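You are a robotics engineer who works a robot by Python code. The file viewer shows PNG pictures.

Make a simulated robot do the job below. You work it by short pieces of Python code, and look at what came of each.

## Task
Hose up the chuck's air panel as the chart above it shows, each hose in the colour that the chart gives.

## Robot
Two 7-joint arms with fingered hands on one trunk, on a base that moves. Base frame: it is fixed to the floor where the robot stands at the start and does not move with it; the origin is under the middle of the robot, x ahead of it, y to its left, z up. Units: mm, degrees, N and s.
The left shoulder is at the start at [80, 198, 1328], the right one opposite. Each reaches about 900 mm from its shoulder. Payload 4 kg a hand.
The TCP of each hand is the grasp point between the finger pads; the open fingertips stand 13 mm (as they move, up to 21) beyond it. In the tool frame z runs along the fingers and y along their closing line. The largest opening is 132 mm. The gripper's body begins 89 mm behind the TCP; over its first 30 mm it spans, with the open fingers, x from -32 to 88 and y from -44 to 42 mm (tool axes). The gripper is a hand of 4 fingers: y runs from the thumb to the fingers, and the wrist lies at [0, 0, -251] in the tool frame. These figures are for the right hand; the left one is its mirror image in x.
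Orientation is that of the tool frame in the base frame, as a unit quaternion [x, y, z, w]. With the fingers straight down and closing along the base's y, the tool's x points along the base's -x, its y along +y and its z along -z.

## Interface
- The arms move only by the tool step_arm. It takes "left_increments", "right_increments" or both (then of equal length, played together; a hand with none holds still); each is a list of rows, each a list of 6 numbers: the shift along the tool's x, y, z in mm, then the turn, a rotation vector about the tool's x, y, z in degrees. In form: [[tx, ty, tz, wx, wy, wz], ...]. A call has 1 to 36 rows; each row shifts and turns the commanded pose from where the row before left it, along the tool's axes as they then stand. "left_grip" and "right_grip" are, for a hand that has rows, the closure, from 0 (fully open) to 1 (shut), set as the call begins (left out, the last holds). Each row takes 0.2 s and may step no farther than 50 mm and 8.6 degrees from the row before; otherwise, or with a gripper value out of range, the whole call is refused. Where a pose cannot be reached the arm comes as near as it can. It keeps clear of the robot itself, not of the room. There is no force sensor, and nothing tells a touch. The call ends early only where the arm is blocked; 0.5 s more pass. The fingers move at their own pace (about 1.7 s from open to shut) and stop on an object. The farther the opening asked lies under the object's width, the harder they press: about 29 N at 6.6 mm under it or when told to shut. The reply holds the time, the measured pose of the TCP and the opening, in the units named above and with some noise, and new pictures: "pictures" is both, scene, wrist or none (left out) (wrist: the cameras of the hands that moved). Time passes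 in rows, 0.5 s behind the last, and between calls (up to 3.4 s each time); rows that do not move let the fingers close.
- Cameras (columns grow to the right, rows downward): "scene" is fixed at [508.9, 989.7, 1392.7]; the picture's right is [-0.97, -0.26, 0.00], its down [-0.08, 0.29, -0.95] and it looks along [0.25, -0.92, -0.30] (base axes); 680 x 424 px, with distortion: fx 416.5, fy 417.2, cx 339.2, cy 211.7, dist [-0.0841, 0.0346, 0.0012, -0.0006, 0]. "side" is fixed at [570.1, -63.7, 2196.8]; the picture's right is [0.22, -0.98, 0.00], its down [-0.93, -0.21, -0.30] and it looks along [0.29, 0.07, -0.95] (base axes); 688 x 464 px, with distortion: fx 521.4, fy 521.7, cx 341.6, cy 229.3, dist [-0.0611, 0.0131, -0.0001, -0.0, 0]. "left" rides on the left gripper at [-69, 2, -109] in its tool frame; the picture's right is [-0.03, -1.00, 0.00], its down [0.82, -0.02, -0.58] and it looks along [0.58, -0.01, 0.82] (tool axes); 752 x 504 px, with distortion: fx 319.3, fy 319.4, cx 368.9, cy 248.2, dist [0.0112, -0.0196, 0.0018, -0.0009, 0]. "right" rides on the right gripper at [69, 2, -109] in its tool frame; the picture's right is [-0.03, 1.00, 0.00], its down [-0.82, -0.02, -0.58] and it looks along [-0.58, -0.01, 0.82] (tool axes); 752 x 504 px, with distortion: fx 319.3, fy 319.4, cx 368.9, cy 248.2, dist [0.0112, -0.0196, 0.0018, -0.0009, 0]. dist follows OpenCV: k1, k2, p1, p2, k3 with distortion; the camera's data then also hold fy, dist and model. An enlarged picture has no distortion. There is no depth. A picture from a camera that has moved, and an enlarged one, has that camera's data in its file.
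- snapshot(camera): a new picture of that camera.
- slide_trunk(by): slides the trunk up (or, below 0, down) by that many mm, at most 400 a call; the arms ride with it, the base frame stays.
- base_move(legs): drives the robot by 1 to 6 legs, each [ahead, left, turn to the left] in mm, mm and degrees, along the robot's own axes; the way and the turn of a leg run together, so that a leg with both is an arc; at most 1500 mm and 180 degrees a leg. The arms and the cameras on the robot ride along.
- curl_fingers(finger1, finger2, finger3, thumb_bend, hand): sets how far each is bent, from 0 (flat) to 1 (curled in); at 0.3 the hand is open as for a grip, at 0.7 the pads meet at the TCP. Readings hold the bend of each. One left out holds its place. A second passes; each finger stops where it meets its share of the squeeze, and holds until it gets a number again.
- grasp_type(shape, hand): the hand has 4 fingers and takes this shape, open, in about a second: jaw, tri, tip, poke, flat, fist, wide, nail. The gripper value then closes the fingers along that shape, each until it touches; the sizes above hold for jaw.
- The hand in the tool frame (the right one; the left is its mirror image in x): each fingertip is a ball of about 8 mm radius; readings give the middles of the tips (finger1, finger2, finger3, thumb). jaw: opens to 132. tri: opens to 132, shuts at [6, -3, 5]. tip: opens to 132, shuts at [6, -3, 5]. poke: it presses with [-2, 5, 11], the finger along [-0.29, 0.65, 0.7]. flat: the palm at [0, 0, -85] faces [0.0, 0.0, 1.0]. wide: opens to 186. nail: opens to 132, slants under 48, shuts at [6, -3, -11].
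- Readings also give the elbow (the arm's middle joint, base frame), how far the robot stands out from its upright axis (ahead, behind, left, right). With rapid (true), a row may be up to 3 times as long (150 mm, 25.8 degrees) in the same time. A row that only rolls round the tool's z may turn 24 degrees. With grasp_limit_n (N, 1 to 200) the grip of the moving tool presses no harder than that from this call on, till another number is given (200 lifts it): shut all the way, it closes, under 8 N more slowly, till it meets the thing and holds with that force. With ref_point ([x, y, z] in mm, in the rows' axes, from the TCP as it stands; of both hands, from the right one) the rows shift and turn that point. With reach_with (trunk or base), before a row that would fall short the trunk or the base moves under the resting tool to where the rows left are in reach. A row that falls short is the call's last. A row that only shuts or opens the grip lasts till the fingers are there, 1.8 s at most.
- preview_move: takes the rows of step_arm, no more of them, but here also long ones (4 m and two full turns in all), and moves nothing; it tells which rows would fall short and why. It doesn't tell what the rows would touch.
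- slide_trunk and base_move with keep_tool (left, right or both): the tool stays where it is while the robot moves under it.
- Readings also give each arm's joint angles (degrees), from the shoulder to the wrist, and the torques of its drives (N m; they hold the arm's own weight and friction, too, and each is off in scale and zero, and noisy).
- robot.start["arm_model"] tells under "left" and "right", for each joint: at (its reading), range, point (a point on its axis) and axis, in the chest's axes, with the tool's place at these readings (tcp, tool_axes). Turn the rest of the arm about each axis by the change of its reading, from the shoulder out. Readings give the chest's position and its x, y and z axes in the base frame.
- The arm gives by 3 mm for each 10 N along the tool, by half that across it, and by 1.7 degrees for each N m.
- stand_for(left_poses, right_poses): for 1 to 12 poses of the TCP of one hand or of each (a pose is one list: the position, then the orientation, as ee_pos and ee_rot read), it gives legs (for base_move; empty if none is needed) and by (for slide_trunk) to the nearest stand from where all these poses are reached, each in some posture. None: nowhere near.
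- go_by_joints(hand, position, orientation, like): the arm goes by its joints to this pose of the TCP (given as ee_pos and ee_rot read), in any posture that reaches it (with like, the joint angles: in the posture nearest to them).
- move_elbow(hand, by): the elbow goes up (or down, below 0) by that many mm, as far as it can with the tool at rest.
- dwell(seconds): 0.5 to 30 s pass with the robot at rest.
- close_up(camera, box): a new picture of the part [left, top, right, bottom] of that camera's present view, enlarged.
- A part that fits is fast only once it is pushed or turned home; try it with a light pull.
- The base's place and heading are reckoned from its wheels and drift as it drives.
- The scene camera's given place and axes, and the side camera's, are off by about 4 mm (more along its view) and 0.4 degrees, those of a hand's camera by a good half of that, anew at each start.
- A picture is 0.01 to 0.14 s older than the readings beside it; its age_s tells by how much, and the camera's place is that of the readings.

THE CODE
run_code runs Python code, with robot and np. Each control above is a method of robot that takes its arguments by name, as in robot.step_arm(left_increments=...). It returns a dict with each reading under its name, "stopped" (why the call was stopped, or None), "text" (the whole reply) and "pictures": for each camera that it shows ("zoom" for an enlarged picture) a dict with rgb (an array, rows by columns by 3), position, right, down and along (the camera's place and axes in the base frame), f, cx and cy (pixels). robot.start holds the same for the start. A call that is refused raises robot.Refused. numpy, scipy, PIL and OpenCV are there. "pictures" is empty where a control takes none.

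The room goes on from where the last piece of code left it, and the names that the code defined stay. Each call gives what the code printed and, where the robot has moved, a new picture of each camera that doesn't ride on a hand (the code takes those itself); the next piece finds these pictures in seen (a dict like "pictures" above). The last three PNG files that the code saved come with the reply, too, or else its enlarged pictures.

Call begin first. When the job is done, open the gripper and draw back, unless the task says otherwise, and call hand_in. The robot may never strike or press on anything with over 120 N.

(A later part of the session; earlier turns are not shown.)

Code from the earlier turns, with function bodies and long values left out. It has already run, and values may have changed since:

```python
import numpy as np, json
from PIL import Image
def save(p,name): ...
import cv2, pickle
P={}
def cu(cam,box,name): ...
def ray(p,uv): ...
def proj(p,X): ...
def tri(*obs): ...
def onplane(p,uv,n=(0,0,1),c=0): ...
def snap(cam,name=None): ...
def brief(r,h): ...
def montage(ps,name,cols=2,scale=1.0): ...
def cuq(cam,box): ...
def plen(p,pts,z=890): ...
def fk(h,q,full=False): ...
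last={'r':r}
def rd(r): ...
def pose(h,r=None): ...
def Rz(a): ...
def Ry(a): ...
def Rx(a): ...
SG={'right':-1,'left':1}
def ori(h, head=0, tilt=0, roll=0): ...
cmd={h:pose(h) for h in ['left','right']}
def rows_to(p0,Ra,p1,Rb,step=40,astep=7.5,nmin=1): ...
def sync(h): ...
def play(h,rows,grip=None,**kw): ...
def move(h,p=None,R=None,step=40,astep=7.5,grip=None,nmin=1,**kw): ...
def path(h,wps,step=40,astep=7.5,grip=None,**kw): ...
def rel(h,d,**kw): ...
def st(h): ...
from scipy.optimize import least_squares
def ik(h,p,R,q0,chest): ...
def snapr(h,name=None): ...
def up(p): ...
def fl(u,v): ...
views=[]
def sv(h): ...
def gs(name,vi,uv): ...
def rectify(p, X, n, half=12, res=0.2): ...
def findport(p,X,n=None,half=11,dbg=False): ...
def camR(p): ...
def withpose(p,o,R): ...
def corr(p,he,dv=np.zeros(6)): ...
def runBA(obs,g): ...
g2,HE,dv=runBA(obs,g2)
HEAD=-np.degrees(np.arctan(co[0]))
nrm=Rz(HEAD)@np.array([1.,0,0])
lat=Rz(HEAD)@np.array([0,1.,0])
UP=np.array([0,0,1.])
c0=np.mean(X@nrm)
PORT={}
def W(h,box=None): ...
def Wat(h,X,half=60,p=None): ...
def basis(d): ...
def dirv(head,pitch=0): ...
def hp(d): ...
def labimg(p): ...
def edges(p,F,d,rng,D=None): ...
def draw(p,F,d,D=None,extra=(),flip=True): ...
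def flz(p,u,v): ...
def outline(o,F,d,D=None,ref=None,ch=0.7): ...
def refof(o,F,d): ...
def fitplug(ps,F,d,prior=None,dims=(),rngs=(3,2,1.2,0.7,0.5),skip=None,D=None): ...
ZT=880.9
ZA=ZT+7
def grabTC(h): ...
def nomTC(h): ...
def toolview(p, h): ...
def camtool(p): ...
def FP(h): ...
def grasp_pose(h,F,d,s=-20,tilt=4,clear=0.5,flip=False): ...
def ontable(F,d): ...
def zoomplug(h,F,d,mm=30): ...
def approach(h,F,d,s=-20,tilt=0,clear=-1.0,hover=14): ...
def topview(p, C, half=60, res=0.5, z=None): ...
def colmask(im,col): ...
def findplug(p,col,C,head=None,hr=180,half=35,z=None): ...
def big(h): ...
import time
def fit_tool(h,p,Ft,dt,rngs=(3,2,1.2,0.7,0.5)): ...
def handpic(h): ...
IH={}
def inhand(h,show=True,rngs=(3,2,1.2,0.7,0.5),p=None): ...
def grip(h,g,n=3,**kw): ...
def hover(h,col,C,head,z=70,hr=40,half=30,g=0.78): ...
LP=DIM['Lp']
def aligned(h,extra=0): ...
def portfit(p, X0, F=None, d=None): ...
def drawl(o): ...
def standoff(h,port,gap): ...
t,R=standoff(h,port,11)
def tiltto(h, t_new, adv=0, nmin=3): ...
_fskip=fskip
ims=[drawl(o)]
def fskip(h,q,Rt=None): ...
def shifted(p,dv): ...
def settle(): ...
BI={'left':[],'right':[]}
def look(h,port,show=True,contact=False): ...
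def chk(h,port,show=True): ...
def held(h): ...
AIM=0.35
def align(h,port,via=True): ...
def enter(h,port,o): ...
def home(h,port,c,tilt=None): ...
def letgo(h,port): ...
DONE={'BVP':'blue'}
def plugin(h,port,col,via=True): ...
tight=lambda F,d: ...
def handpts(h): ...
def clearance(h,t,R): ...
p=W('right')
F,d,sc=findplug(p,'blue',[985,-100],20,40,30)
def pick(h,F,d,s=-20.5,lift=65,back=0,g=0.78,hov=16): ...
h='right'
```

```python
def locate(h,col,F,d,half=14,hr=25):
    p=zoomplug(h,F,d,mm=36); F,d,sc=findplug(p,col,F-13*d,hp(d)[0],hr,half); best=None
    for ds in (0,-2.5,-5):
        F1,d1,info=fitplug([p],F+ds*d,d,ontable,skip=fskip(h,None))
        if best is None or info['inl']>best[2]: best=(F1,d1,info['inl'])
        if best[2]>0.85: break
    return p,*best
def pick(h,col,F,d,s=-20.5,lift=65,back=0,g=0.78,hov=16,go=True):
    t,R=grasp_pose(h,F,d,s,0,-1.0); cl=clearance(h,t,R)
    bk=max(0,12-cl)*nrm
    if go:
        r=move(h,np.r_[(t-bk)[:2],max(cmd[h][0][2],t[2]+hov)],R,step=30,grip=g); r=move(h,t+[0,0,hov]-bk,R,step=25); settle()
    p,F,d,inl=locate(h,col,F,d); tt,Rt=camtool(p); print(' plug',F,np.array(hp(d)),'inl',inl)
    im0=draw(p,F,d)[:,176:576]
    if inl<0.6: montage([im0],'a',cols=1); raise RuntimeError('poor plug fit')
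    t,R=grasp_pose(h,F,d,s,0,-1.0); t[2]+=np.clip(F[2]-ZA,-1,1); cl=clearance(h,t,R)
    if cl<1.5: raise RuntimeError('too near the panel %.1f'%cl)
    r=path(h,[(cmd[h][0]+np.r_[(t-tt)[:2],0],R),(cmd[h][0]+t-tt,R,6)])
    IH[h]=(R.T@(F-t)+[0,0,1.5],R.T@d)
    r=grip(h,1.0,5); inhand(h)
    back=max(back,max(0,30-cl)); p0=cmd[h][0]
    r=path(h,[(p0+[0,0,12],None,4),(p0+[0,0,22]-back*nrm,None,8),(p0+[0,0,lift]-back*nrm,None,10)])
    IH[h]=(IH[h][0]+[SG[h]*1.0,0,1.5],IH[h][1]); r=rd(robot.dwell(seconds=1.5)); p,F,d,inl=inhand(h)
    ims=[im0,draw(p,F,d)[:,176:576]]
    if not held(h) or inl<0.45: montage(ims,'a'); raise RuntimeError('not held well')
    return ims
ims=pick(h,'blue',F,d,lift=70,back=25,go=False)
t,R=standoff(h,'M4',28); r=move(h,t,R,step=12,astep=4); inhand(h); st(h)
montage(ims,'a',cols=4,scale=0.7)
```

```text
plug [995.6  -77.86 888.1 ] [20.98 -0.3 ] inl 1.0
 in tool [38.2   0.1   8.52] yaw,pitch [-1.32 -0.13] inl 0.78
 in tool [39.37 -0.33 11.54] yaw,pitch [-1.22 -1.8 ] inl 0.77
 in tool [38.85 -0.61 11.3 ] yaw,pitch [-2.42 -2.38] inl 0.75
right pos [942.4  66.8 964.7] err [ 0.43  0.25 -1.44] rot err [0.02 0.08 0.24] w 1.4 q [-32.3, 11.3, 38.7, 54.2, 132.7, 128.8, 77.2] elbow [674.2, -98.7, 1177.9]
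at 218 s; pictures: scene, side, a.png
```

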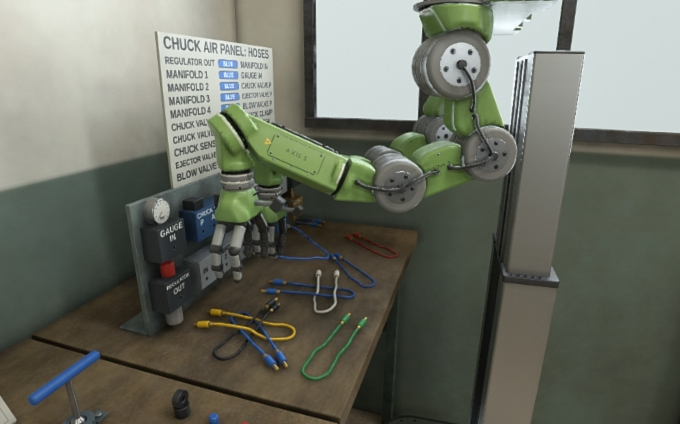

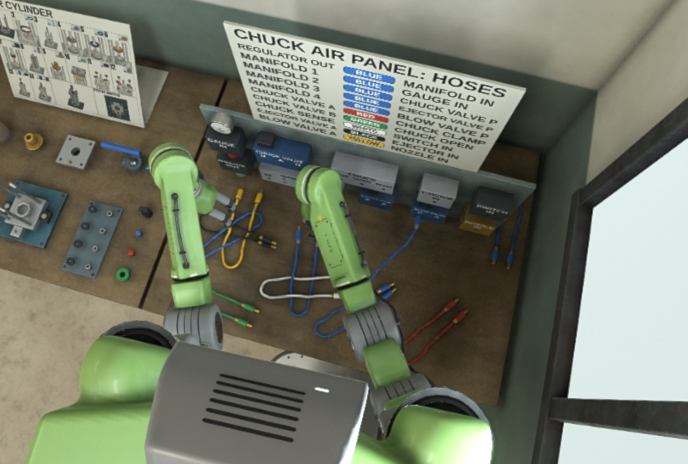

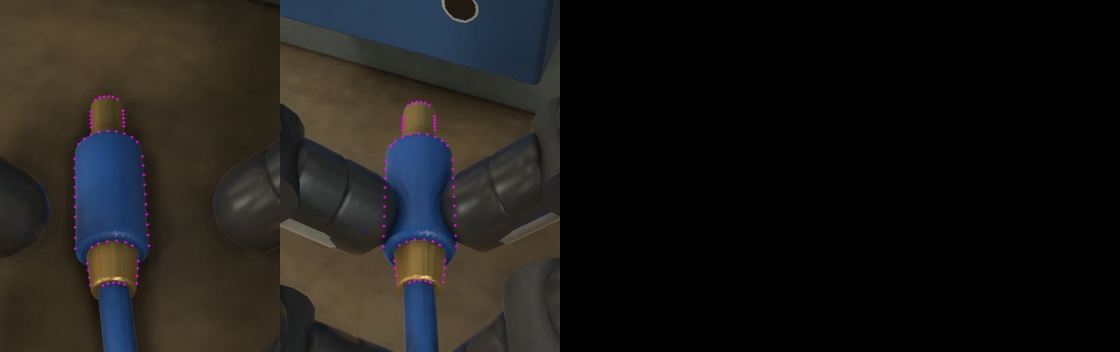

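```python
ims=plugin(h,'M4','blue',via=False)
montage(ims,'a',cols=len(ims),scale=0.8)
```

```text
look gap 12.9 lat -0.53 up 1.01 | yaw 0.1 pitch -0.0 | rim 48 sc 0.88 inl 0.75 [38.91 -0.61 11.47]
 look gap 7.5 lat 0.23 up -0.11 | yaw 0.3 pitch 0.4 | rim 39 sc 0.86 inl 0.75 [39.35 -0.62 11.87]
 look gap 5.2 lat 0.57 up -0.82 | yaw 0.2 pitch 0.3 | rim 31 sc 0.83 inl 0.73 [39.41 -0.61 11.92]
 look gap 4.6 lat 0.58 up -0.08 | yaw 0.2 pitch 0.3 | rim 31 sc 0.83 inl 0.77 [39.41 -0.61 11.93]
 look gap 4.5 lat -0.50 up 0.13 | yaw 0.3 pitch 0.3 | rim 31 sc 0.83 inl 0.73 [39.44 -0.61 11.97]
 look gap 4.7 lat -0.04 up -1.00 | yaw 0.2 pitch 0.4 | rim 28 sc 0.82 inl 0.75 [39.39 -0.61 11.92]
 chk gap 7.9 (11.2) lat -0.7 up 3.2 | pitch 0.3 give 0.4 J6 -0.66 inl 0.52
 chk gap -0.6 (1.3) lat -0.3 up 2.1 | pitch 1.6 give 3.8 J6 -2.38 inl 0.45
 chk gap -0.7 (1.1) lat -0.2 up 1.1 | pitch 1.8 give 5.4 J6 -2.61 inl 0.45
 pull: chk gap -1.0 (0.0) lat -0.7 up 1.0 | pitch 3.1 give -0.3 J6 0.42 inl 0.47
 after: gap 1.5 lat -1.5 up 0.8 0.72
at 239 s; pictures: scene, side, a.png
```

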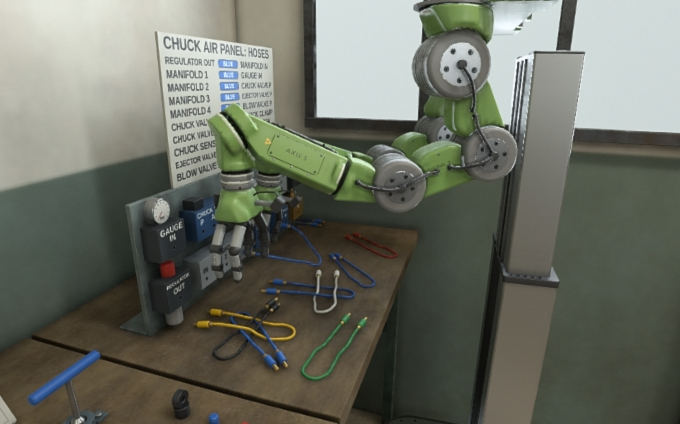

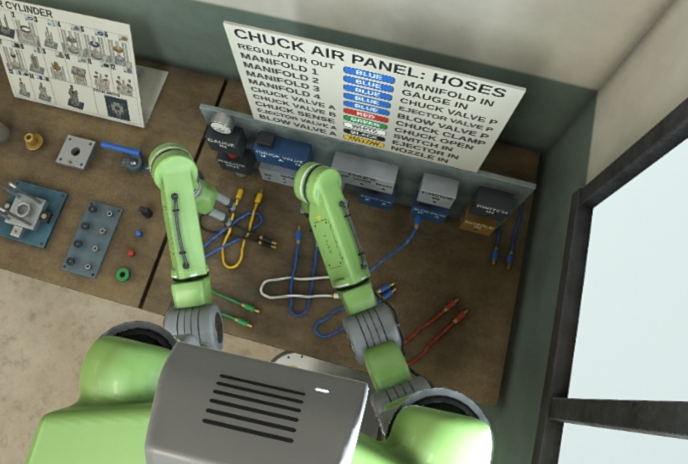

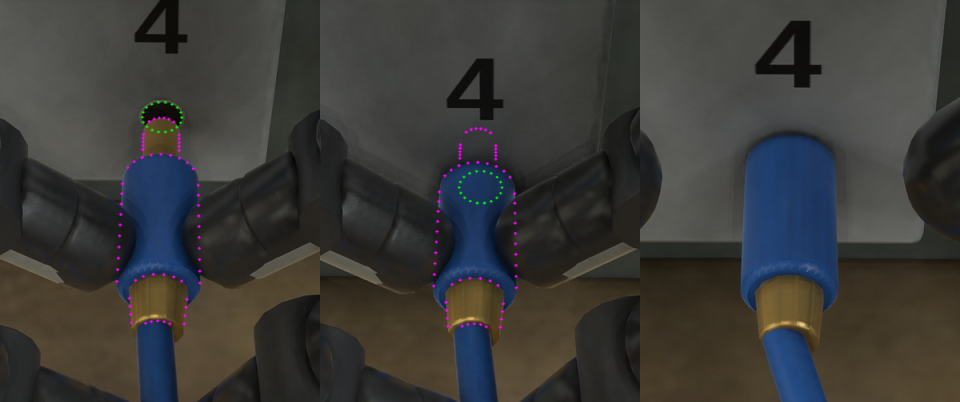

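```python
def park(h,pos=None,g=0.6):
    pos=np.array(pos if pos is not None else ([860,430,1060] if h=='left' else [860,-340,1060]),float); p0=cmd[h][0]
    p1=p0-nrm*max(0,p0@nrm-(c0-90))
    return path(h,[(p1,None,20),(np.r_[p1[:2],max(p1[2],pos[2])],None),(pos,ori(h,0,0))],grip=g)
park('right'); park('left')
so=[]
for nm,ks in [('d2',['GAUGE','REG','CVP','CVA','CVB','MIN','M1','M2','M3','M4','CLAMP']),('c',['EVP','EVA','BVP','BVA','NOZ','EJ','SW'])]:
    p=shifted(P[nm],np.array([-14,-3,0.]))
    for k in ks:
        uv,sc,rad=findport(p,PORT[k],half=20); 
        if sc>0.55: so.append((P[nm],uv,PORT[k])); 
F,d,sc=findplug(P['c'],'blue',[960,-172],27,20,20); F,d,info=fitplug([P['c']],F,d,tight,rngs=(2,1.2,.7)); so.append((P['c'],proj(P['c'],F),np.array([953.6,-166.7,ZA])))
F,d,sc=findplug(P['d1'],'blue',[930,88],5,20,20); F,d,info=fitplug([P['d1']],F,d,tight,rngs=(2,1.2,.7)); so.append((P['d1'],proj(P['d1'],F),np.array([931.9,87.9,ZA])))
def f(x): return np.r_[np.concatenate([(proj(corr(p,np.zeros(6),x),X)-uv)/p['f']*1300 for p,uv,X in so]),x/np.array([8,8,8,.5,.5,.5])]
s=least_squares(f,np.zeros(6),loss='soft_l1'); SD=s.x; print(len(so),SD,np.abs(s.fun[:-6]).max(),np.median(np.abs(s.fun[:-6])))
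def side(box=None):
    return corr(cuq('side',box) if box is not None else snap('side'),np.zeros(6),SD)
def tmap(name='m',x0=620,x1=1080,y0=-470,y1=480,res=0.65):
    xs=np.arange(x1,x0,-res); ys=np.arange(y1,y0,-res); Y,X=np.meshgrid(ys,xs); Wp=np.c_[X.ravel(),Y.ravel(),np.full(X.size,ZT+5)]
    out=np.zeros(X.shape+(3,),np.uint8); p0=side(); n=int(np.ceil((y1-y0)/340)); ed=np.linspace(0,len(ys),n+1).astype(int)
    for a,b in zip(ed[:-1],ed[1:]):
        c=proj(p0,[[x,y,ZT] for x in(x0,x1) for y in(ys[a],ys[b-1])]); lo=np.maximum(c.min(0)-4,0); hi=np.minimum(c.max(0)+4,[688,464])
        p=side([lo[0],lo[1],hi[0],hi[1]]); Wq=np.c_[X[:,a:b].ravel(),Y[:,a:b].ravel(),np.full(X[:,a:b].size,ZT+5)]
        v=Wq-p['position']; z=v@p['along']; u_=(p['cx']+p['f']*(v@p['right'])/z).astype(np.float32).reshape(len(xs),-1); v_=(p['cy']+p['f']*(v@p['down'])/z).astype(np.float32).reshape(len(xs),-1)
        out[:,a:b]=cv2.remap(p['rgb'],u_,v_,cv2.INTER_CUBIC)
    out=(255*(out/255.)**0.8).astype(np.uint8)
    for x in range(int(np.ceil(x0/50))*50,x1,50):
        for y in range(int(np.ceil(y0/50))*50,y1,50): cv2.drawMarker(out,(int((y1-y)/res),int((x1-x)/res)),(255,255,255),0,7 if x%100==0 and y%100==0 else 3)
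        cv2.putText(out,str(x),(2,int((x1-x)/res)+4),0,0.4,(255,255,0))
    for y in range(int(np.ceil(y0/50))*50,y1,50): cv2.putText(out,str(y),(int((y1-y)/res)-12,out.shape[0]-4),0,0.4,(255,255,0))
    Image.fromarray(out).save(name+'.png')
tmap()
```

```text
20 [-8.6  -1.86  2.41  0.07  0.42 -0.24] 0.40680777608088714 0.0778922502833576
at 245 s; pictures: scene, side, m.png
```

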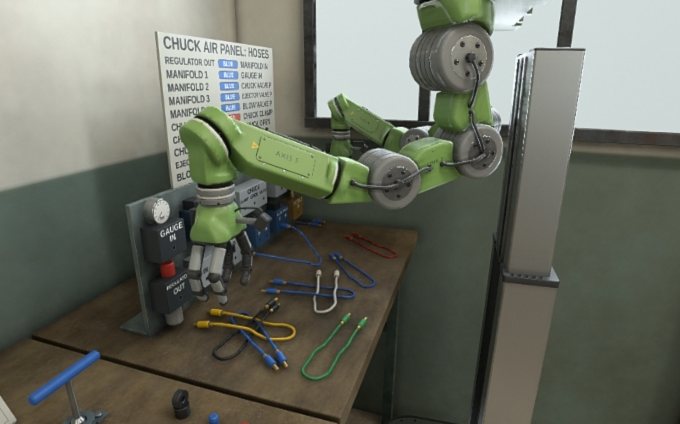

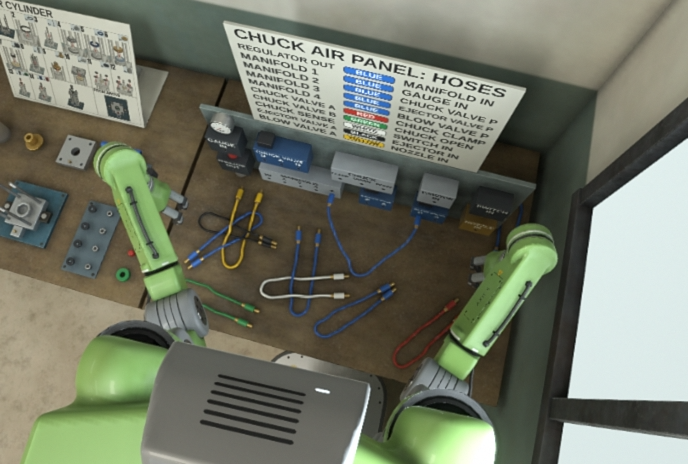

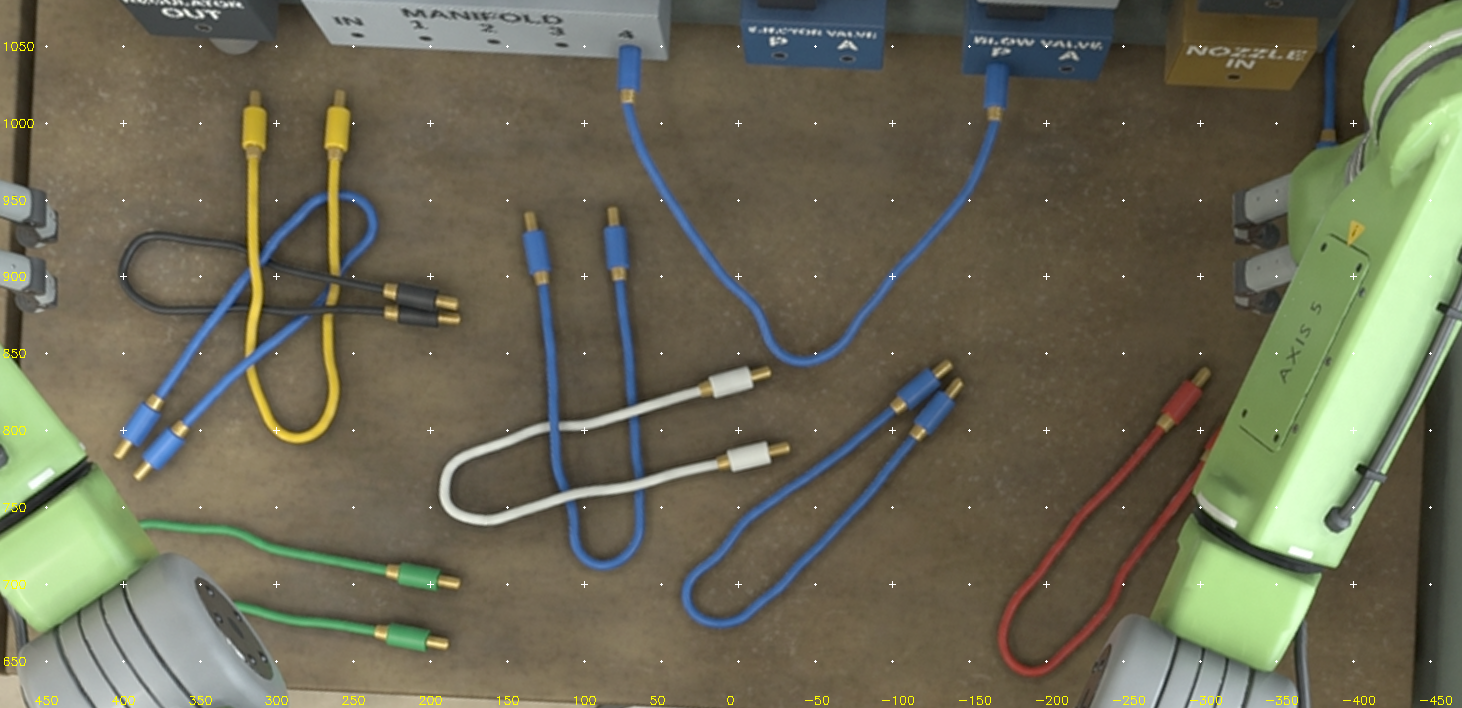

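```python
def sidefind(col,C,head=None,hr=180,half=25):
    u,v=proj(side(),[C[0],C[1],ZA]); p=side([u-57,v-38,u+57,v+38]); F,d,sc=findplug(p,col,C,head,hr,half)
    F2,d2,info=fitplug([p],F,d,tight,rngs=(3,2,1.2,.7)); print(' side',F2,round(hp(d2)[0],1),'score %.2f'%sc,info['inl'])
    return (F2,d2) if info['inl']>0.45 else (F,d)
F,d=sidefind('blue',[917,132],5,30,15)
h='left'; ims=pick(h,'blue',F,d,lift=60)
r=move(h,cmd[h][0]+[-15,110,0],ori(h,25,0),step=10,astep=3); inhand(h); st(h)
tmap(y0=-200,y1=400); montage(ims,'a',cols=2,scale=0.6)
```

```text
side [927.96 133.   887.9 ] 10.9 score 1.85 1.0
 plug [927.92 134.08 887.84] [10.95 -0.01] inl 1.0
 in tool [37.75  2.01  7.77] yaw,pitch [-0.34 -2.14] inl 0.77
 in tool [39.17  1.71  9.61] yaw,pitch [-0.25 -2.82] inl 0.69
 in tool [38.03  1.74  8.64] yaw,pitch [-0.08 -3.34] inl 0.73
left pos [875.4 235.6 953.1] err [-1.79 -0.36 -0.93] rot err [-0.16  0.2  -0.29] w 1.0 q [5.8, -30.3, 72.0, 61.6, 47.2, -130.0, -24.2] elbow [573.9, 203.7, 1169.0]
at 260 s; pictures: scene, side, m.png, a.png
```

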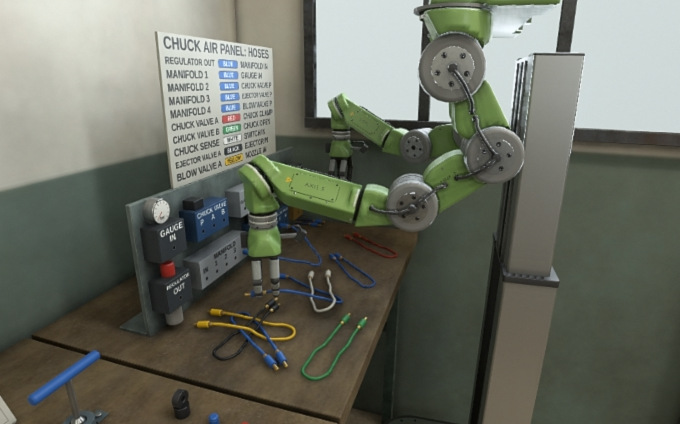

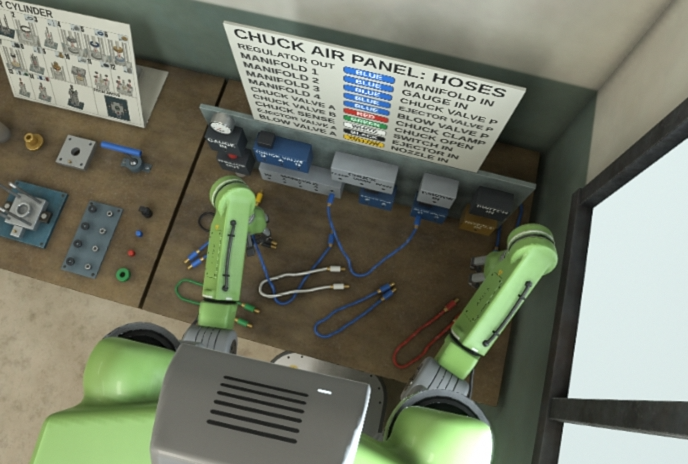

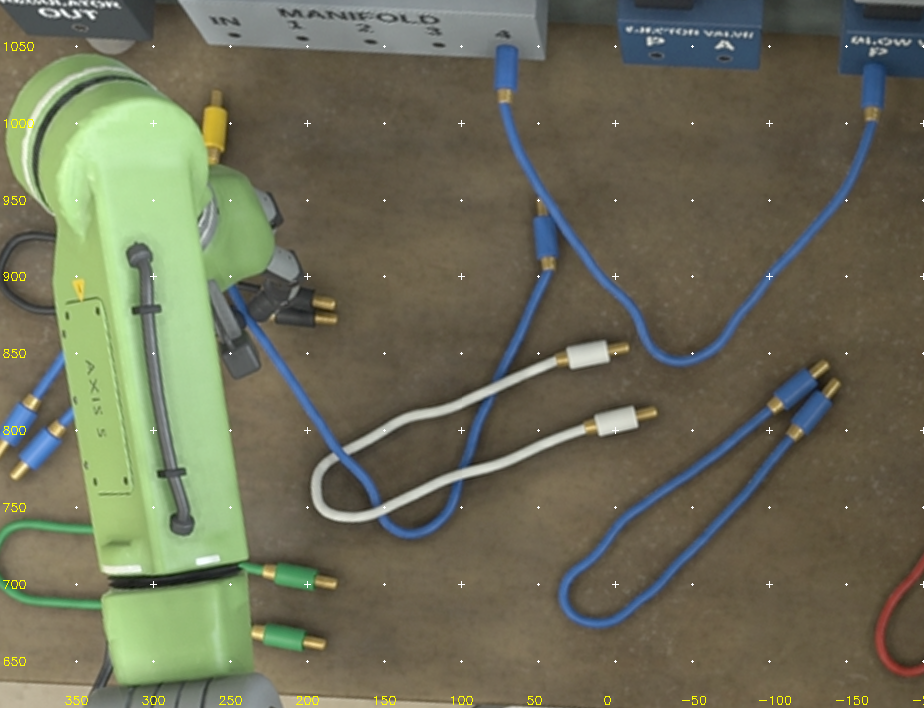

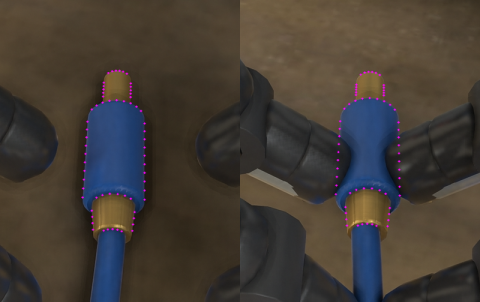

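```python
r=move(h,cmd[h][0]+[-45,65,0],ori(h,45,0),step=10,astep=3); inhand(h); st(h)
tmap(y0=-200,y1=400,res=0.8)
```

```text
in tool [39.51  1.76 10.33] yaw,pitch [-0.23 -2.9 ] inl 0.69
left pos [832.  299.6 953.5] err [-0.19 -1.36 -0.53] rot err [-0.19  0.17 -0.08] w 1.0 q [18.1, -38.8, 75.6, 66.1, 46.7, -129.3, -16.8] elbow [539.3, 203.1, 1172.6]
at 262 s; pictures: scene, side, m.png
```

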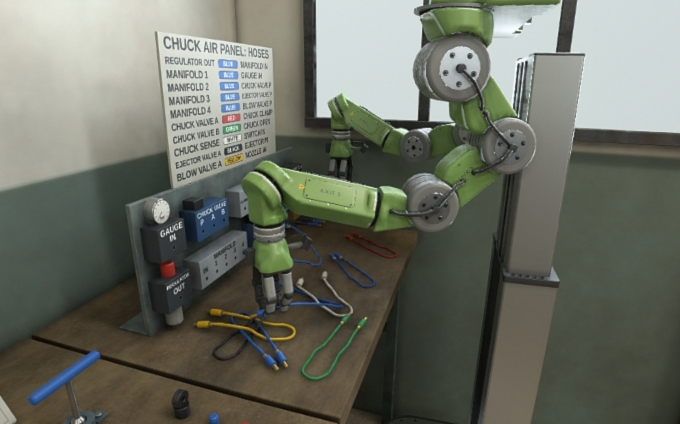

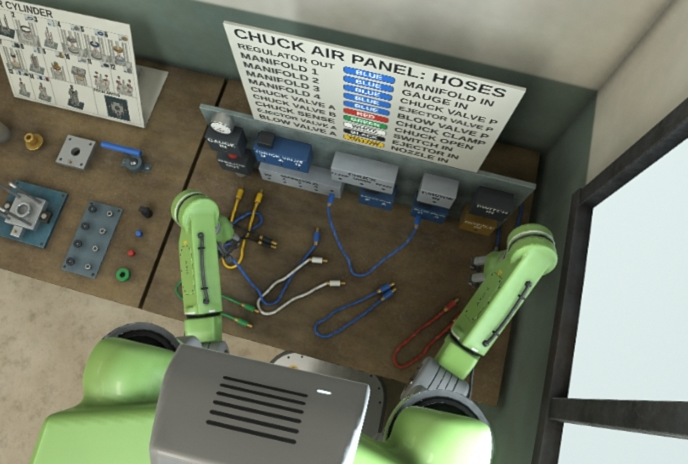

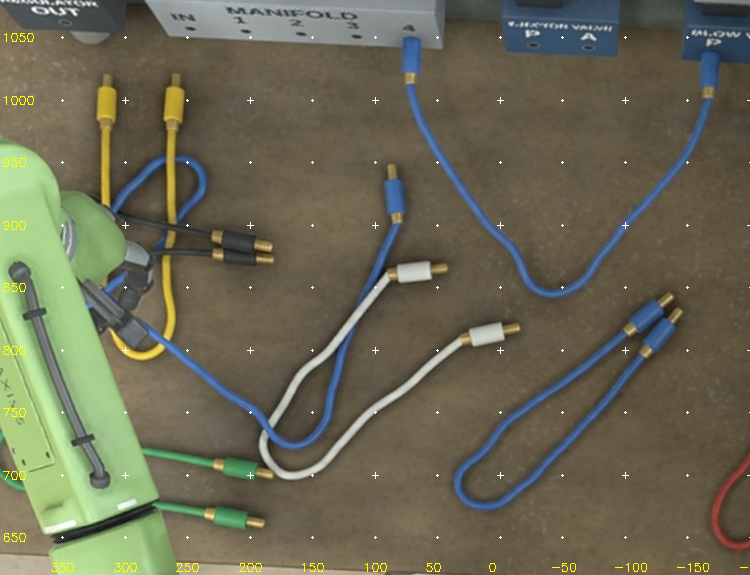

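```python
F,d=sidefind('blue',[924,85],8,30,15)
h='right'; r=move(h,[880,-50,1040],ori(h,0,0),grip=0.74)
ims=pick(h,'blue',F,d,lift=70,g=0.74)
def move2(tl,Rl,tr,Rr,step=12,astep=4):
    a=rows_to(*cmd['left'],np.array(tl,float),Rl,step,astep); b=rows_to(*cmd['right'],np.array(tr,float),Rr,step,astep); n=max(len(a),len(b))
    a=rows_to(*cmd['left'],np.array(tl,float),Rl,step,astep,n); b=rows_to(*cmd['right'],np.array(tr,float),Rr,step,astep,n)
    cmd['left']=(np.array(tl,float),Rl); cmd['right']=(np.array(tr,float),Rr)
    for i in range(0,n,36):
        r=rd(robot.step_arm(left_increments=a[i:i+36],right_increments=b[i:i+36]))
        if r['stopped']: print('STOPPED',r['stopped']); sync('left'); sync('right'); raise RuntimeError('stopped')
    return r
r=move2([860,200,1000],ori('left',20,0),[880,-40,1000],ori('right',-15,0))
inhand('left'); inhand('right')
tmap(y0=-200,y1=400,res=0.8); montage(ims,'a',cols=2,scale=0.6)
```

```text
side [934.56  85.06 887.9 ] 6.0 score 1.67 1.0
 plug [934.78  84.88 887.82] [ 6.06 -0.3 ] inl 0.98
 in tool [ -1.4    1.4  -27.86] yaw,pitch [ -1.73 -32.18] inl 0.44
 in tool [ -2.83   1.63 -29.75] yaw,pitch [ -4.85 -28.03] inl 0.39
Traceback (most recent call last):
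  File "code41", line 3, in <module>
    ims=pick(h,'blue',F,d,lift=70,g=0.74)
  File "code36", line 25, in pick
    if not held(h) or inl<0.45: montage(ims,'a'); raise RuntimeError('not held well')
                                                  ^^^^^^^^^^^^^^^^^^^^^^^^^^^^^^^^^^^
RuntimeError: not held well
at 275 s; pictures: scene, side, a.png
```

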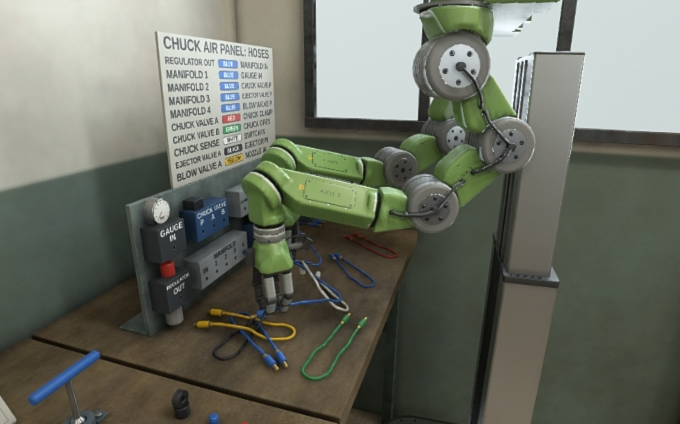

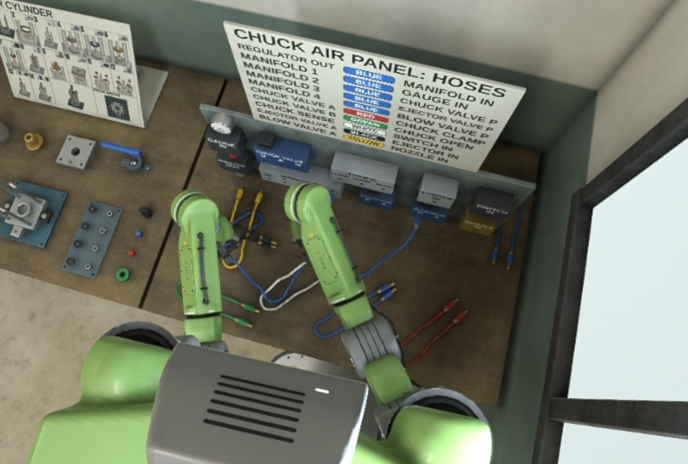

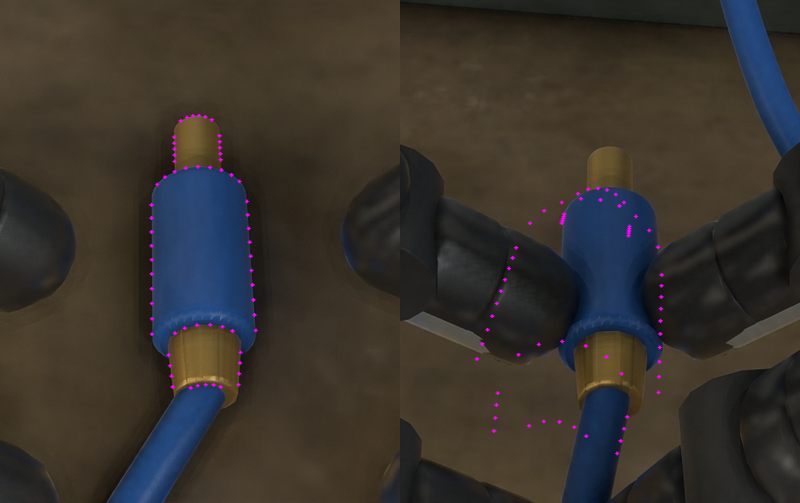

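```python
def fit_tool(h,p,Ft,dt,rngs=(3,2,1.2,0.7,0.5)):
    tt,Rt=camtool(p)
    def pr(F,d):
        a,b=Rt.T@(F-tt),Rt.T@d; m=a-20*b
        return [(m[0]*SG[h]-19)/5,(m[1]-0.5)/3,(m[2]-9)/3,b[1]/0.15,b[2]/0.15]
    F,d,info=fitplug([p],tt+Rt@Ft,Rt@dt,pr,skip=fskip(h,None),rngs=rngs)
    return Rt.T@(F-tt),Rt.T@d,F,d,info['inl']
def coarse(h,p,n=4):
    tt,Rt=camtool(p); L=cv2.GaussianBlur(labimg(p),(0,0),2.5); gx=cv2.Sobel(L,cv2.CV_32F,1,0)/8; gy=cv2.Sobel(L,cv2.CV_32F,0,1)/8; out=[]; H,Wd=L.shape[:2]
    for yaw in (-8,-4,0,4,8):
      for pit in (-8,0,8,16):
        dt=np.array([SG[h]*np.cos(np.radians(yaw))*np.cos(np.radians(pit)),np.sin(np.radians(yaw)),-np.sin(np.radians(pit))]); dt/=np.linalg.norm(dt)
        Ft=np.array([SG[h]*18.5,0.5,9])+20*dt; X,N,T=outline(p['position'],tt+Rt@Ft,Rt@dt); ok=~fskip(h,None)(p,X,T)
        u=proj(p,X[ok]); nn=proj(p,X[ok]+0.1*N[ok])-u; nn/=np.linalg.norm(nn,axis=1)[:,None]
        Jx=(proj(p,tt+Rt@(Ft+[SG[h],0,0]))-proj(p,tt+Rt@Ft)); Jy=(proj(p,tt+Rt@(Ft+[0,1,0]))-proj(p,tt+Rt@Ft))
        sx,sy=np.meshgrid(np.arange(-10,8.1,0.7),np.arange(-5,5.1,0.4)); sx=sx.ravel(); sy=sy.ravel()
        q=np.rint(u[None]+(sx[:,None]*Jx+sy[:,None]*Jy)[:,None]).astype(int); q[...,0]=q[...,0].clip(0,Wd-1); q[...,1]=q[...,1].clip(0,H-1)
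        sc=np.tanh(np.linalg.norm(gx[q[...,1],q[...,0]]*nn[None,:,:1]+gy[q[...,1],q[...,0]]*nn[None,:,1:],axis=2)/2).mean(1); k=sc.argmax()
        out.append((sc[k],Ft+[SG[h]*sx[k],sy[k],0],dt))
    out.sort(key=lambda o:-o[0]); return out[:n]
def inhand(h,show=True,rngs=(3,2,1.2,0.7,0.5),p=None,need=None):
    p=p or handpic(h); best=fit_tool(h,p,*IH[h],rngs)
    if need is None: need=0.62 if (best[2]+LP*best[3])@nrm<c0-1 else 0.4
    if best[4]<need or abs(best[0][0]*SG[h]-38)>9:
        if abs(best[0][0]*SG[h]-38)>9: best=best[:4]+(0,)
        for sc,Ft,dt in coarse(h,p):
            b=fit_tool(h,p,Ft,dt,(2,1.2,0.7,0.5))
            if b[4]>best[4]: best=b
            if best[4]>0.68: break
    Ft,dt,F,d,inl=best; IH[h]=(Ft,dt)
    if show: print(' in tool',Ft*[SG[h],1,1],'yaw,pitch',np.degrees([np.arcsin(dt[1]),-np.arcsin(dt[2])]),'inl',inl)
    return p,F,d,inl
t0=time.time(); p,F,d,inl=inhand('right'); print(time.time()-t0)
def move2(tl,Rl,tr,Rr,step=12,astep=4):
    a=rows_to(*cmd['left'],np.array(tl,float),Rl,step,astep); b=rows_to(*cmd['right'],np.array(tr,float),Rr,step,astep); n=max(len(a),len(b))
    a=rows_to(*cmd['left'],np.array(tl,float),Rl,step,astep,n); b=rows_to(*cmd['right'],np.array(tr,float),Rr,step,astep,n)
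    cmd['left']=(np.array(tl,float),Rl); cmd['right']=(np.array(tr,float),Rr)
    for i in range(0,n,36):
        r=rd(robot.step_arm(left_increments=a[i:i+36],right_increments=b[i:i+36]))
        if r['stopped']: print('STOPPED',r['stopped']); sync('left'); sync('right'); raise RuntimeError('stopped')
    return r
r=move2([860,210,1010],ori('left',20,0),[890,-40,1010],ori('right',-15,0))
inhand('left'); inhand('right')
tmap(y0=-200,y1=400,res=0.8); cu('scene',[230,230,380,340],'b');
```

```text
in tool [40.41 -2.03 12.25] yaw,pitch [-1.78 -4.71] inl 0.78
2.263462543487549
 in tool [39.17  1.74 11.37] yaw,pitch [ 0.3  -3.79] inl 0.67
 in tool [39.97 -2.06 11.89] yaw,pitch [-1.9  -5.13] inl 0.78
at 279 s; pictures: scene, side, m.png, b.png
```

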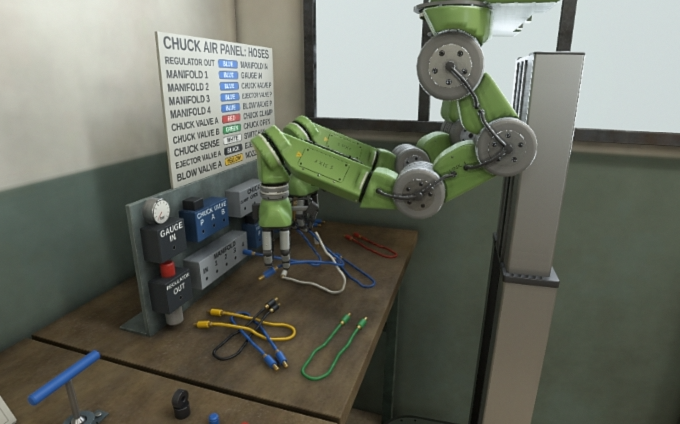

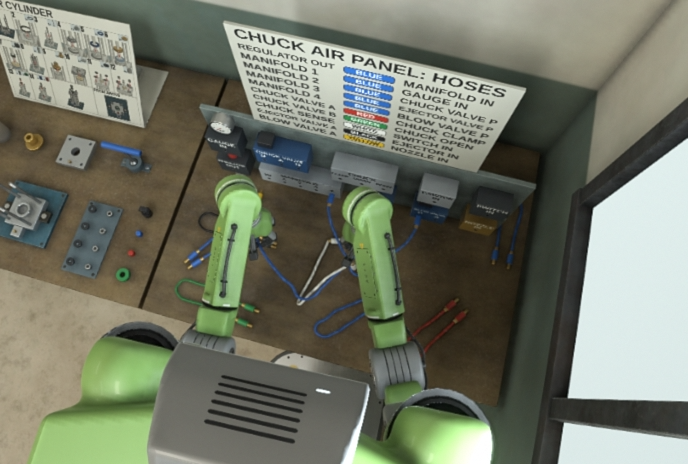

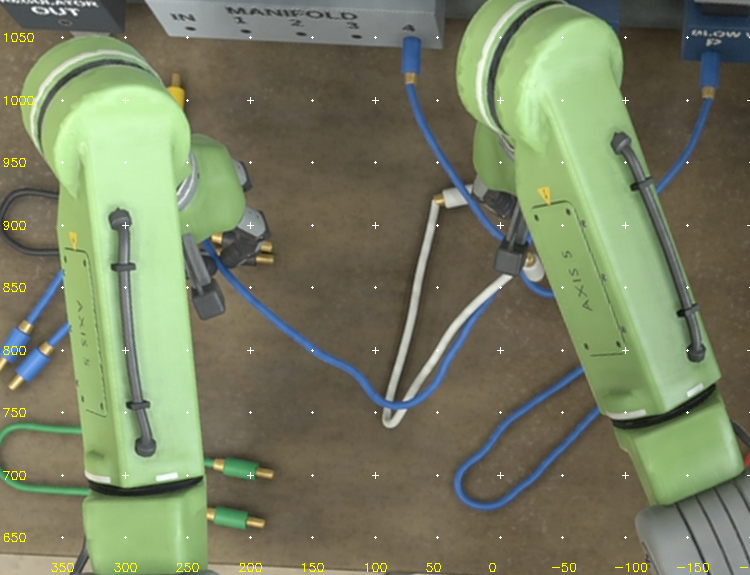

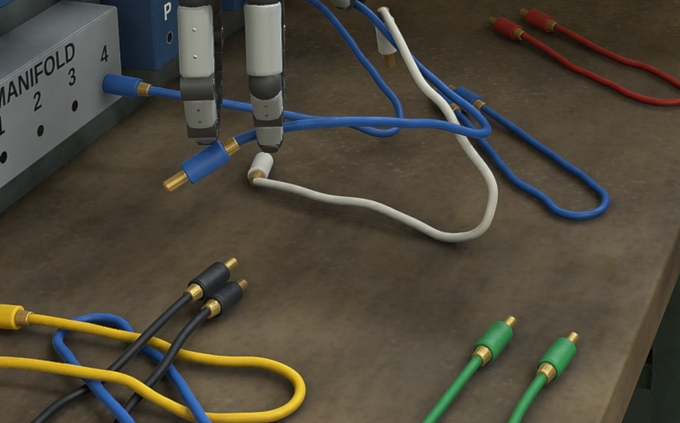

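```python
h='right'; inhand(h); print(held(h),last['r']['right_fingertips'],last['r']['left_fingertips'])
t,R=standoff(h,'EVP',28)
r=move2([865,175,950],ori('left',20,0),t,R,step=10); inhand(h)
if held(h):
    ims=plugin(h,'EVP','blue',via=False); montage(ims,'a',cols=len(ims),scale=0.6)
cu('scene',[220,220,370,330],'b');
```

```text
in tool [39.83 -2.07 11.75] yaw,pitch [-1.92 -5.17] inl 0.75
True [[16.9, 12.4, 5.6], [-18.4, 11.6, 4.7], [-17.7, -12.9, 3.9], [18.6, -4.9, 5.9]] [[-18.2, 8.7, 6.3], [18.5, 9.4, 4.2], [18.4, -11.8, 4.8], [-18.3, -8.8, 6.3]]
 in tool [39.84 -2.19 12.04] yaw,pitch [-2.18 -5.86] inl 0.77
 look gap 13.9 lat 1.79 up 1.79 | yaw 0.1 pitch -0.2 | rim 48 sc 0.88 inl 0.75 [39.49 -2.19 11.68]
 look gap 8.1 lat -0.10 up 0.25 | yaw 0.1 pitch 0.1 | rim 39 sc 0.86 inl 0.73 [39.91 -2.21 12.05]
 look gap 6.2 lat 0.02 up -0.28 | yaw 0.0 pitch -0.1 | rim 33 sc 0.84 inl 0.75 [39.73 -2.2  11.94]
 chk gap 8.9 (8.3) lat 0.3 up 0.1 | pitch -2.2 give 0.4 J6 -0.80 inl 0.44
 chk gap 3.1 (3.8) lat 1.2 up 0.4 | pitch -0.3 give 5.8 J6 -3.16 inl 0.41
 chk gap 1.6 (2.3) lat 0.2 up 0.7 | pitch -0.3 give 5.1 J6 -3.10 inl 0.42
 chk gap -2.9 (-3.1) lat 0.1 up -0.5 | pitch 7.8 give -0.4 J6 -0.73 inl 0.28
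 pull: chk gap 0.5 (-4.6) lat -6.4 up -4.9 | pitch -7.1 give -2.5 J6 -0.19 inl 0.25
 after: gap -0.1 lat -0.8 up -0.5 0.73
at 301 s; pictures: scene, side, a.png, b.png
```

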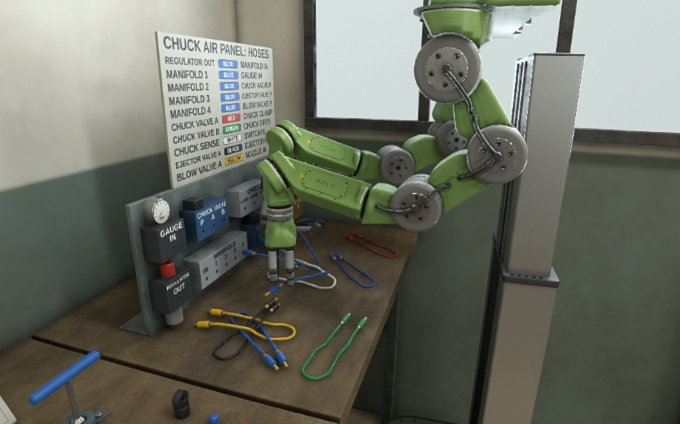

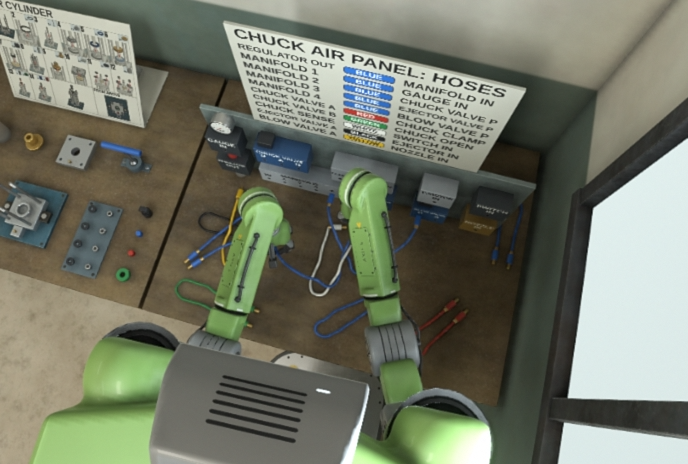

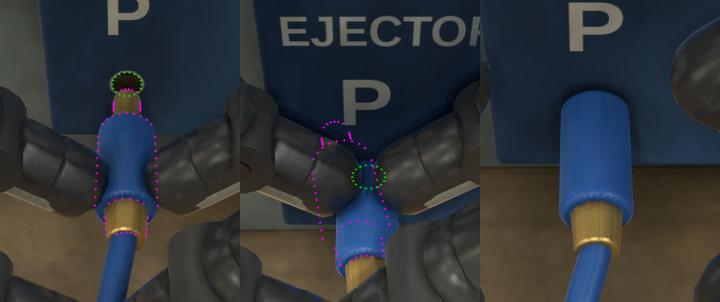

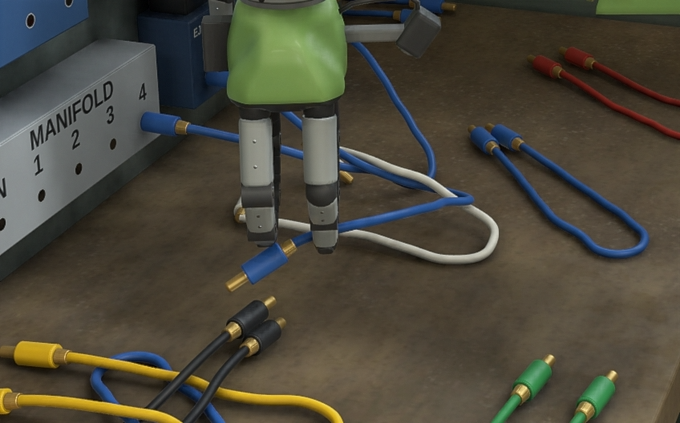

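```python
REF={}
def facepatch(p,X,l0,l1,z0,z1,res=0.25):
    U,V=np.meshgrid(np.arange(l1,l0,-res),np.arange(z1,z0,-res)); uv=proj(p,X+U.reshape(-1,1)*lat+V.reshape(-1,1)*UP).astype(np.float32)
    return cv2.remap(p['rgb'],uv[:,0].reshape(U.shape),uv[:,1].reshape(U.shape),cv2.INTER_CUBIC,borderMode=cv2.BORDER_REPLICATE)
pref={'GAUGE':0,'REG':1,'MIN':3,'M1':3,'M2':3,'M3':3,'M4':5,'CVP':2,'CVA':2,'CVB':4,'CLAMP':13,'OPEN':13,'SENSE':13,'EVP':14,'EVA':12,'BVP':10,'BVA':10,'NOZ':9,'EJ':11,'SW':8}
ims=[]
for k,vi in pref.items():
    q=corr(views[vi],HE[views[vi]['hand']],dv[vi]); X=PORT[k].copy()
    uv,sc,rad=findport(q,X,half=8); X2=onplane(q,uv,nrm,c0)
    X2,n,sc,rad=portfit(q,X2)
    if k=='SW': print('SW offset',(X2-X)@lat,(X2-X)[2])
    REF[k]=facepatch(q,X2,-13,13,12,38); ims.append(REF[k])
montage(ims,'a',cols=10)
def seatgap(h,port,p=None,show=True):
    X=PORT[port]
    if p is None:
        p0=W(h); u,v=proj(p0,X+2*UP-6*nrm); half=max(42,319*37/((X-p0['position'])@p0['along'])); p=W(h,[u-half*1.492,v-half,u+half*1.492,v+half])
    for it in range(2):
        A=facepatch(p,X,-19,19,6,44).astype(np.float32).mean(2); T=REF[port].astype(np.float32).mean(2)
        M=cv2.matchTemplate(cv2.GaussianBlur(A,(0,0),1.5),T,cv2.TM_CCOEFF_NORMED); i,j=np.unravel_index(M.argmax(),M.shape)
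        p=shifted(p,(j-24)*0.25*lat+(i-24)*0.25*UP)
    pr=lambda F,d:[(F-X)@lat/0.3,(F-X)[2]/0.05,d[2]/0.01]
    best=None
    for g0 in (0.3,3,6):
        F,d,info=fitplug([p],X-g0*nrm,nrm,pr,skip=fskip(h,None) if p.get('hand')==h else None,rngs=(2,1.2,.7,.5))
        if best is None or info['inl']>best[2]+0.03: best=(F,d,info['inl'])
        if best[2]>0.7: break
    F,d,inl=best; e=X-F
    if show: print(' %s seat gap %.2f lat %.2f | match %.2f inl %.2f'%(port,e@nrm,e@lat,M.max(),inl))
    return e@nrm,draw(p,F,d)[:,176:576]
g_,im=seatgap('right','EVP'); ims=[im]
for k in ['BVP']:
    r=move('right',cmd['right'][0]+[0,0,30]); r=move('right',PORT[k]-65*nrm+70*UP,ori('right',HEAD,7)); settle(); g_,im=seatgap('right',k); ims.append(im)
r=move('right',PORT['EVP']-65*nrm+70*UP,ori('right',HEAD,7)); settle(); g_,im=seatgap('right','EVP'); ims.append(im)
montage(ims,'b',cols=3,scale=0.7)
```

```text
SW offset 0.16782626376609863 -0.2787696243588016
 EVP seat gap 1.56 lat -0.01 | match 0.97 inl 0.75
 BVP seat gap 0.31 lat 0.13 | match 0.99 inl 0.72
 EVP seat gap 1.66 lat 0.02 | match 0.96 inl 0.73
at 305 s; pictures: scene, side, a.png, b.png
```

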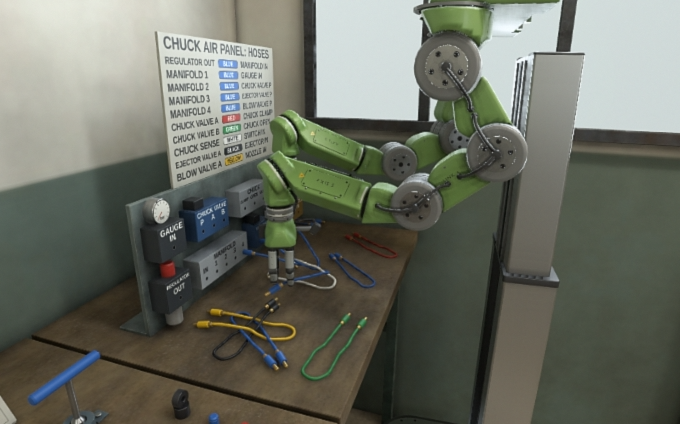

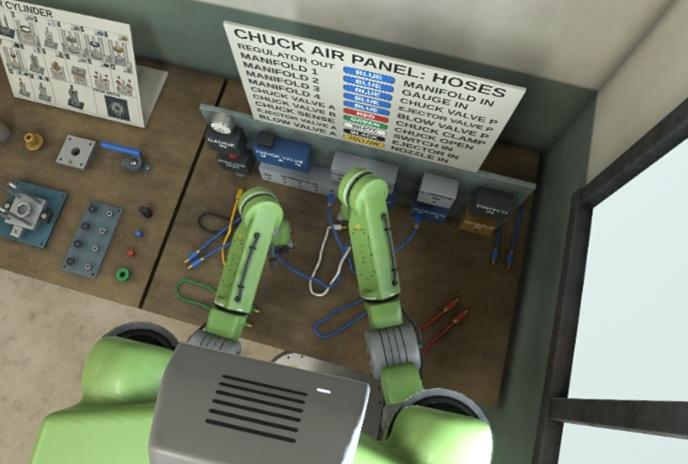

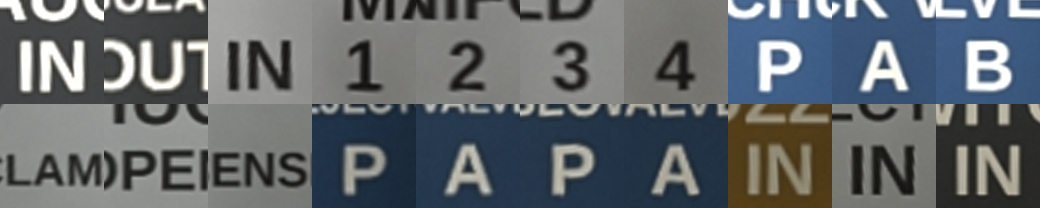

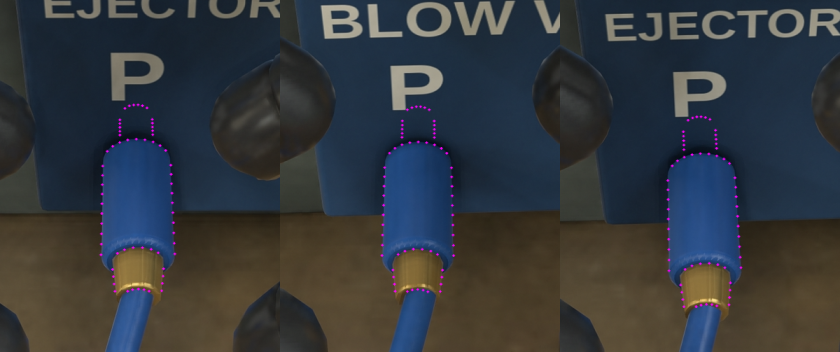

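```python
def J6(h): return last['r'][h+'_joint torques'][5]
def camfix(h,port,p):
    X=PORT[port]
    for it in range(2):
        A=facepatch(p,X,-19,19,6,44).astype(np.float32).mean(2); T=REF[port].astype(np.float32).mean(2)
        M=cv2.matchTemplate(cv2.GaussianBlur(A,(0,0),1.5),T,cv2.TM_CCOEFF_NORMED); i,j=np.unravel_index(M.argmax(),M.shape)
        p=shifted(p,(j-24)*0.25*lat+(i-24)*0.25*UP)
    return p,M.max()
def presspose(h,port,gap,s=-31,tilt=3,dz=0.5):
    R=ori(h,HEAD,tilt); return PORT[port]+(s-gap)*nrm+dz*UP-R@FP(h),R
def toolerr(h,port):
    p=handpic(h); q,m=camfix(h,port,p); tt,_=camtool(q if m>0.8 else p); e=cmd[h][0]-tt
    e+=0.5*((tt-pose(h)[0])@nrm)*nrm
    return e,p
def press(h,port,gap,over=7.5,near=False,s=-31,tilt=3):
    t,R=presspose(h,port,gap,s,tilt)
    if not near:
        r=move(h,t+22*UP,R,step=15,grip=0.80); settle()
    e,p=toolerr(h,port); r=move(h,t+e,R,step=5,astep=2); settle(); j0=J6(h)
    r=grip(h,1.0,4); ims=[up(handpic(h))[:,176:576]]; log=[J6(h)]
    r=rel(h,(gap+over-3)*nrm,step=1.5); log.append(J6(h))
    for k in range(2):
        r=rel(h,2*nrm,nmin=2); log.append(J6(h))
    e2,p=toolerr(h,port); ims.append(up(p)[:,176:576]); give=(e2-e)@nrm
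    r=rel(h,-(over+1+3)*nrm,step=2.5); log.append(J6(h)); e3,p=toolerr(h,port)
    print(' press J6',j0,log,'give %.1f pull %.1f'%(give,(e3-e)@nrm),'tips',np.array(last['r'][h+'_fingertips'])[:,1])
    r=rel(h,2.5*nrm,nmin=2); grip(h,0.80,4)
    path(h,[(cmd[h][0]-3*nrm+10*UP,None,6),(cmd[h][0]-12*nrm+40*UP,None,12)]); settle()
    g_,im=seatgap(h,port); return g_,ims+[im]
g_,ims=press('right','EVP',1.6); montage(ims,'a',cols=3,scale=0.7)
```

```text
press J6 -0.08 [-0.59, -2.44, -3.17, -3.99, 0.04] give 8.5 pull -0.9 tips [ 5.6  6.2 -8.1 -4.1]
 EVP seat gap 0.81 lat -0.31 | match 0.97 inl 0.72
at 319 s; pictures: scene, side, a.png
```

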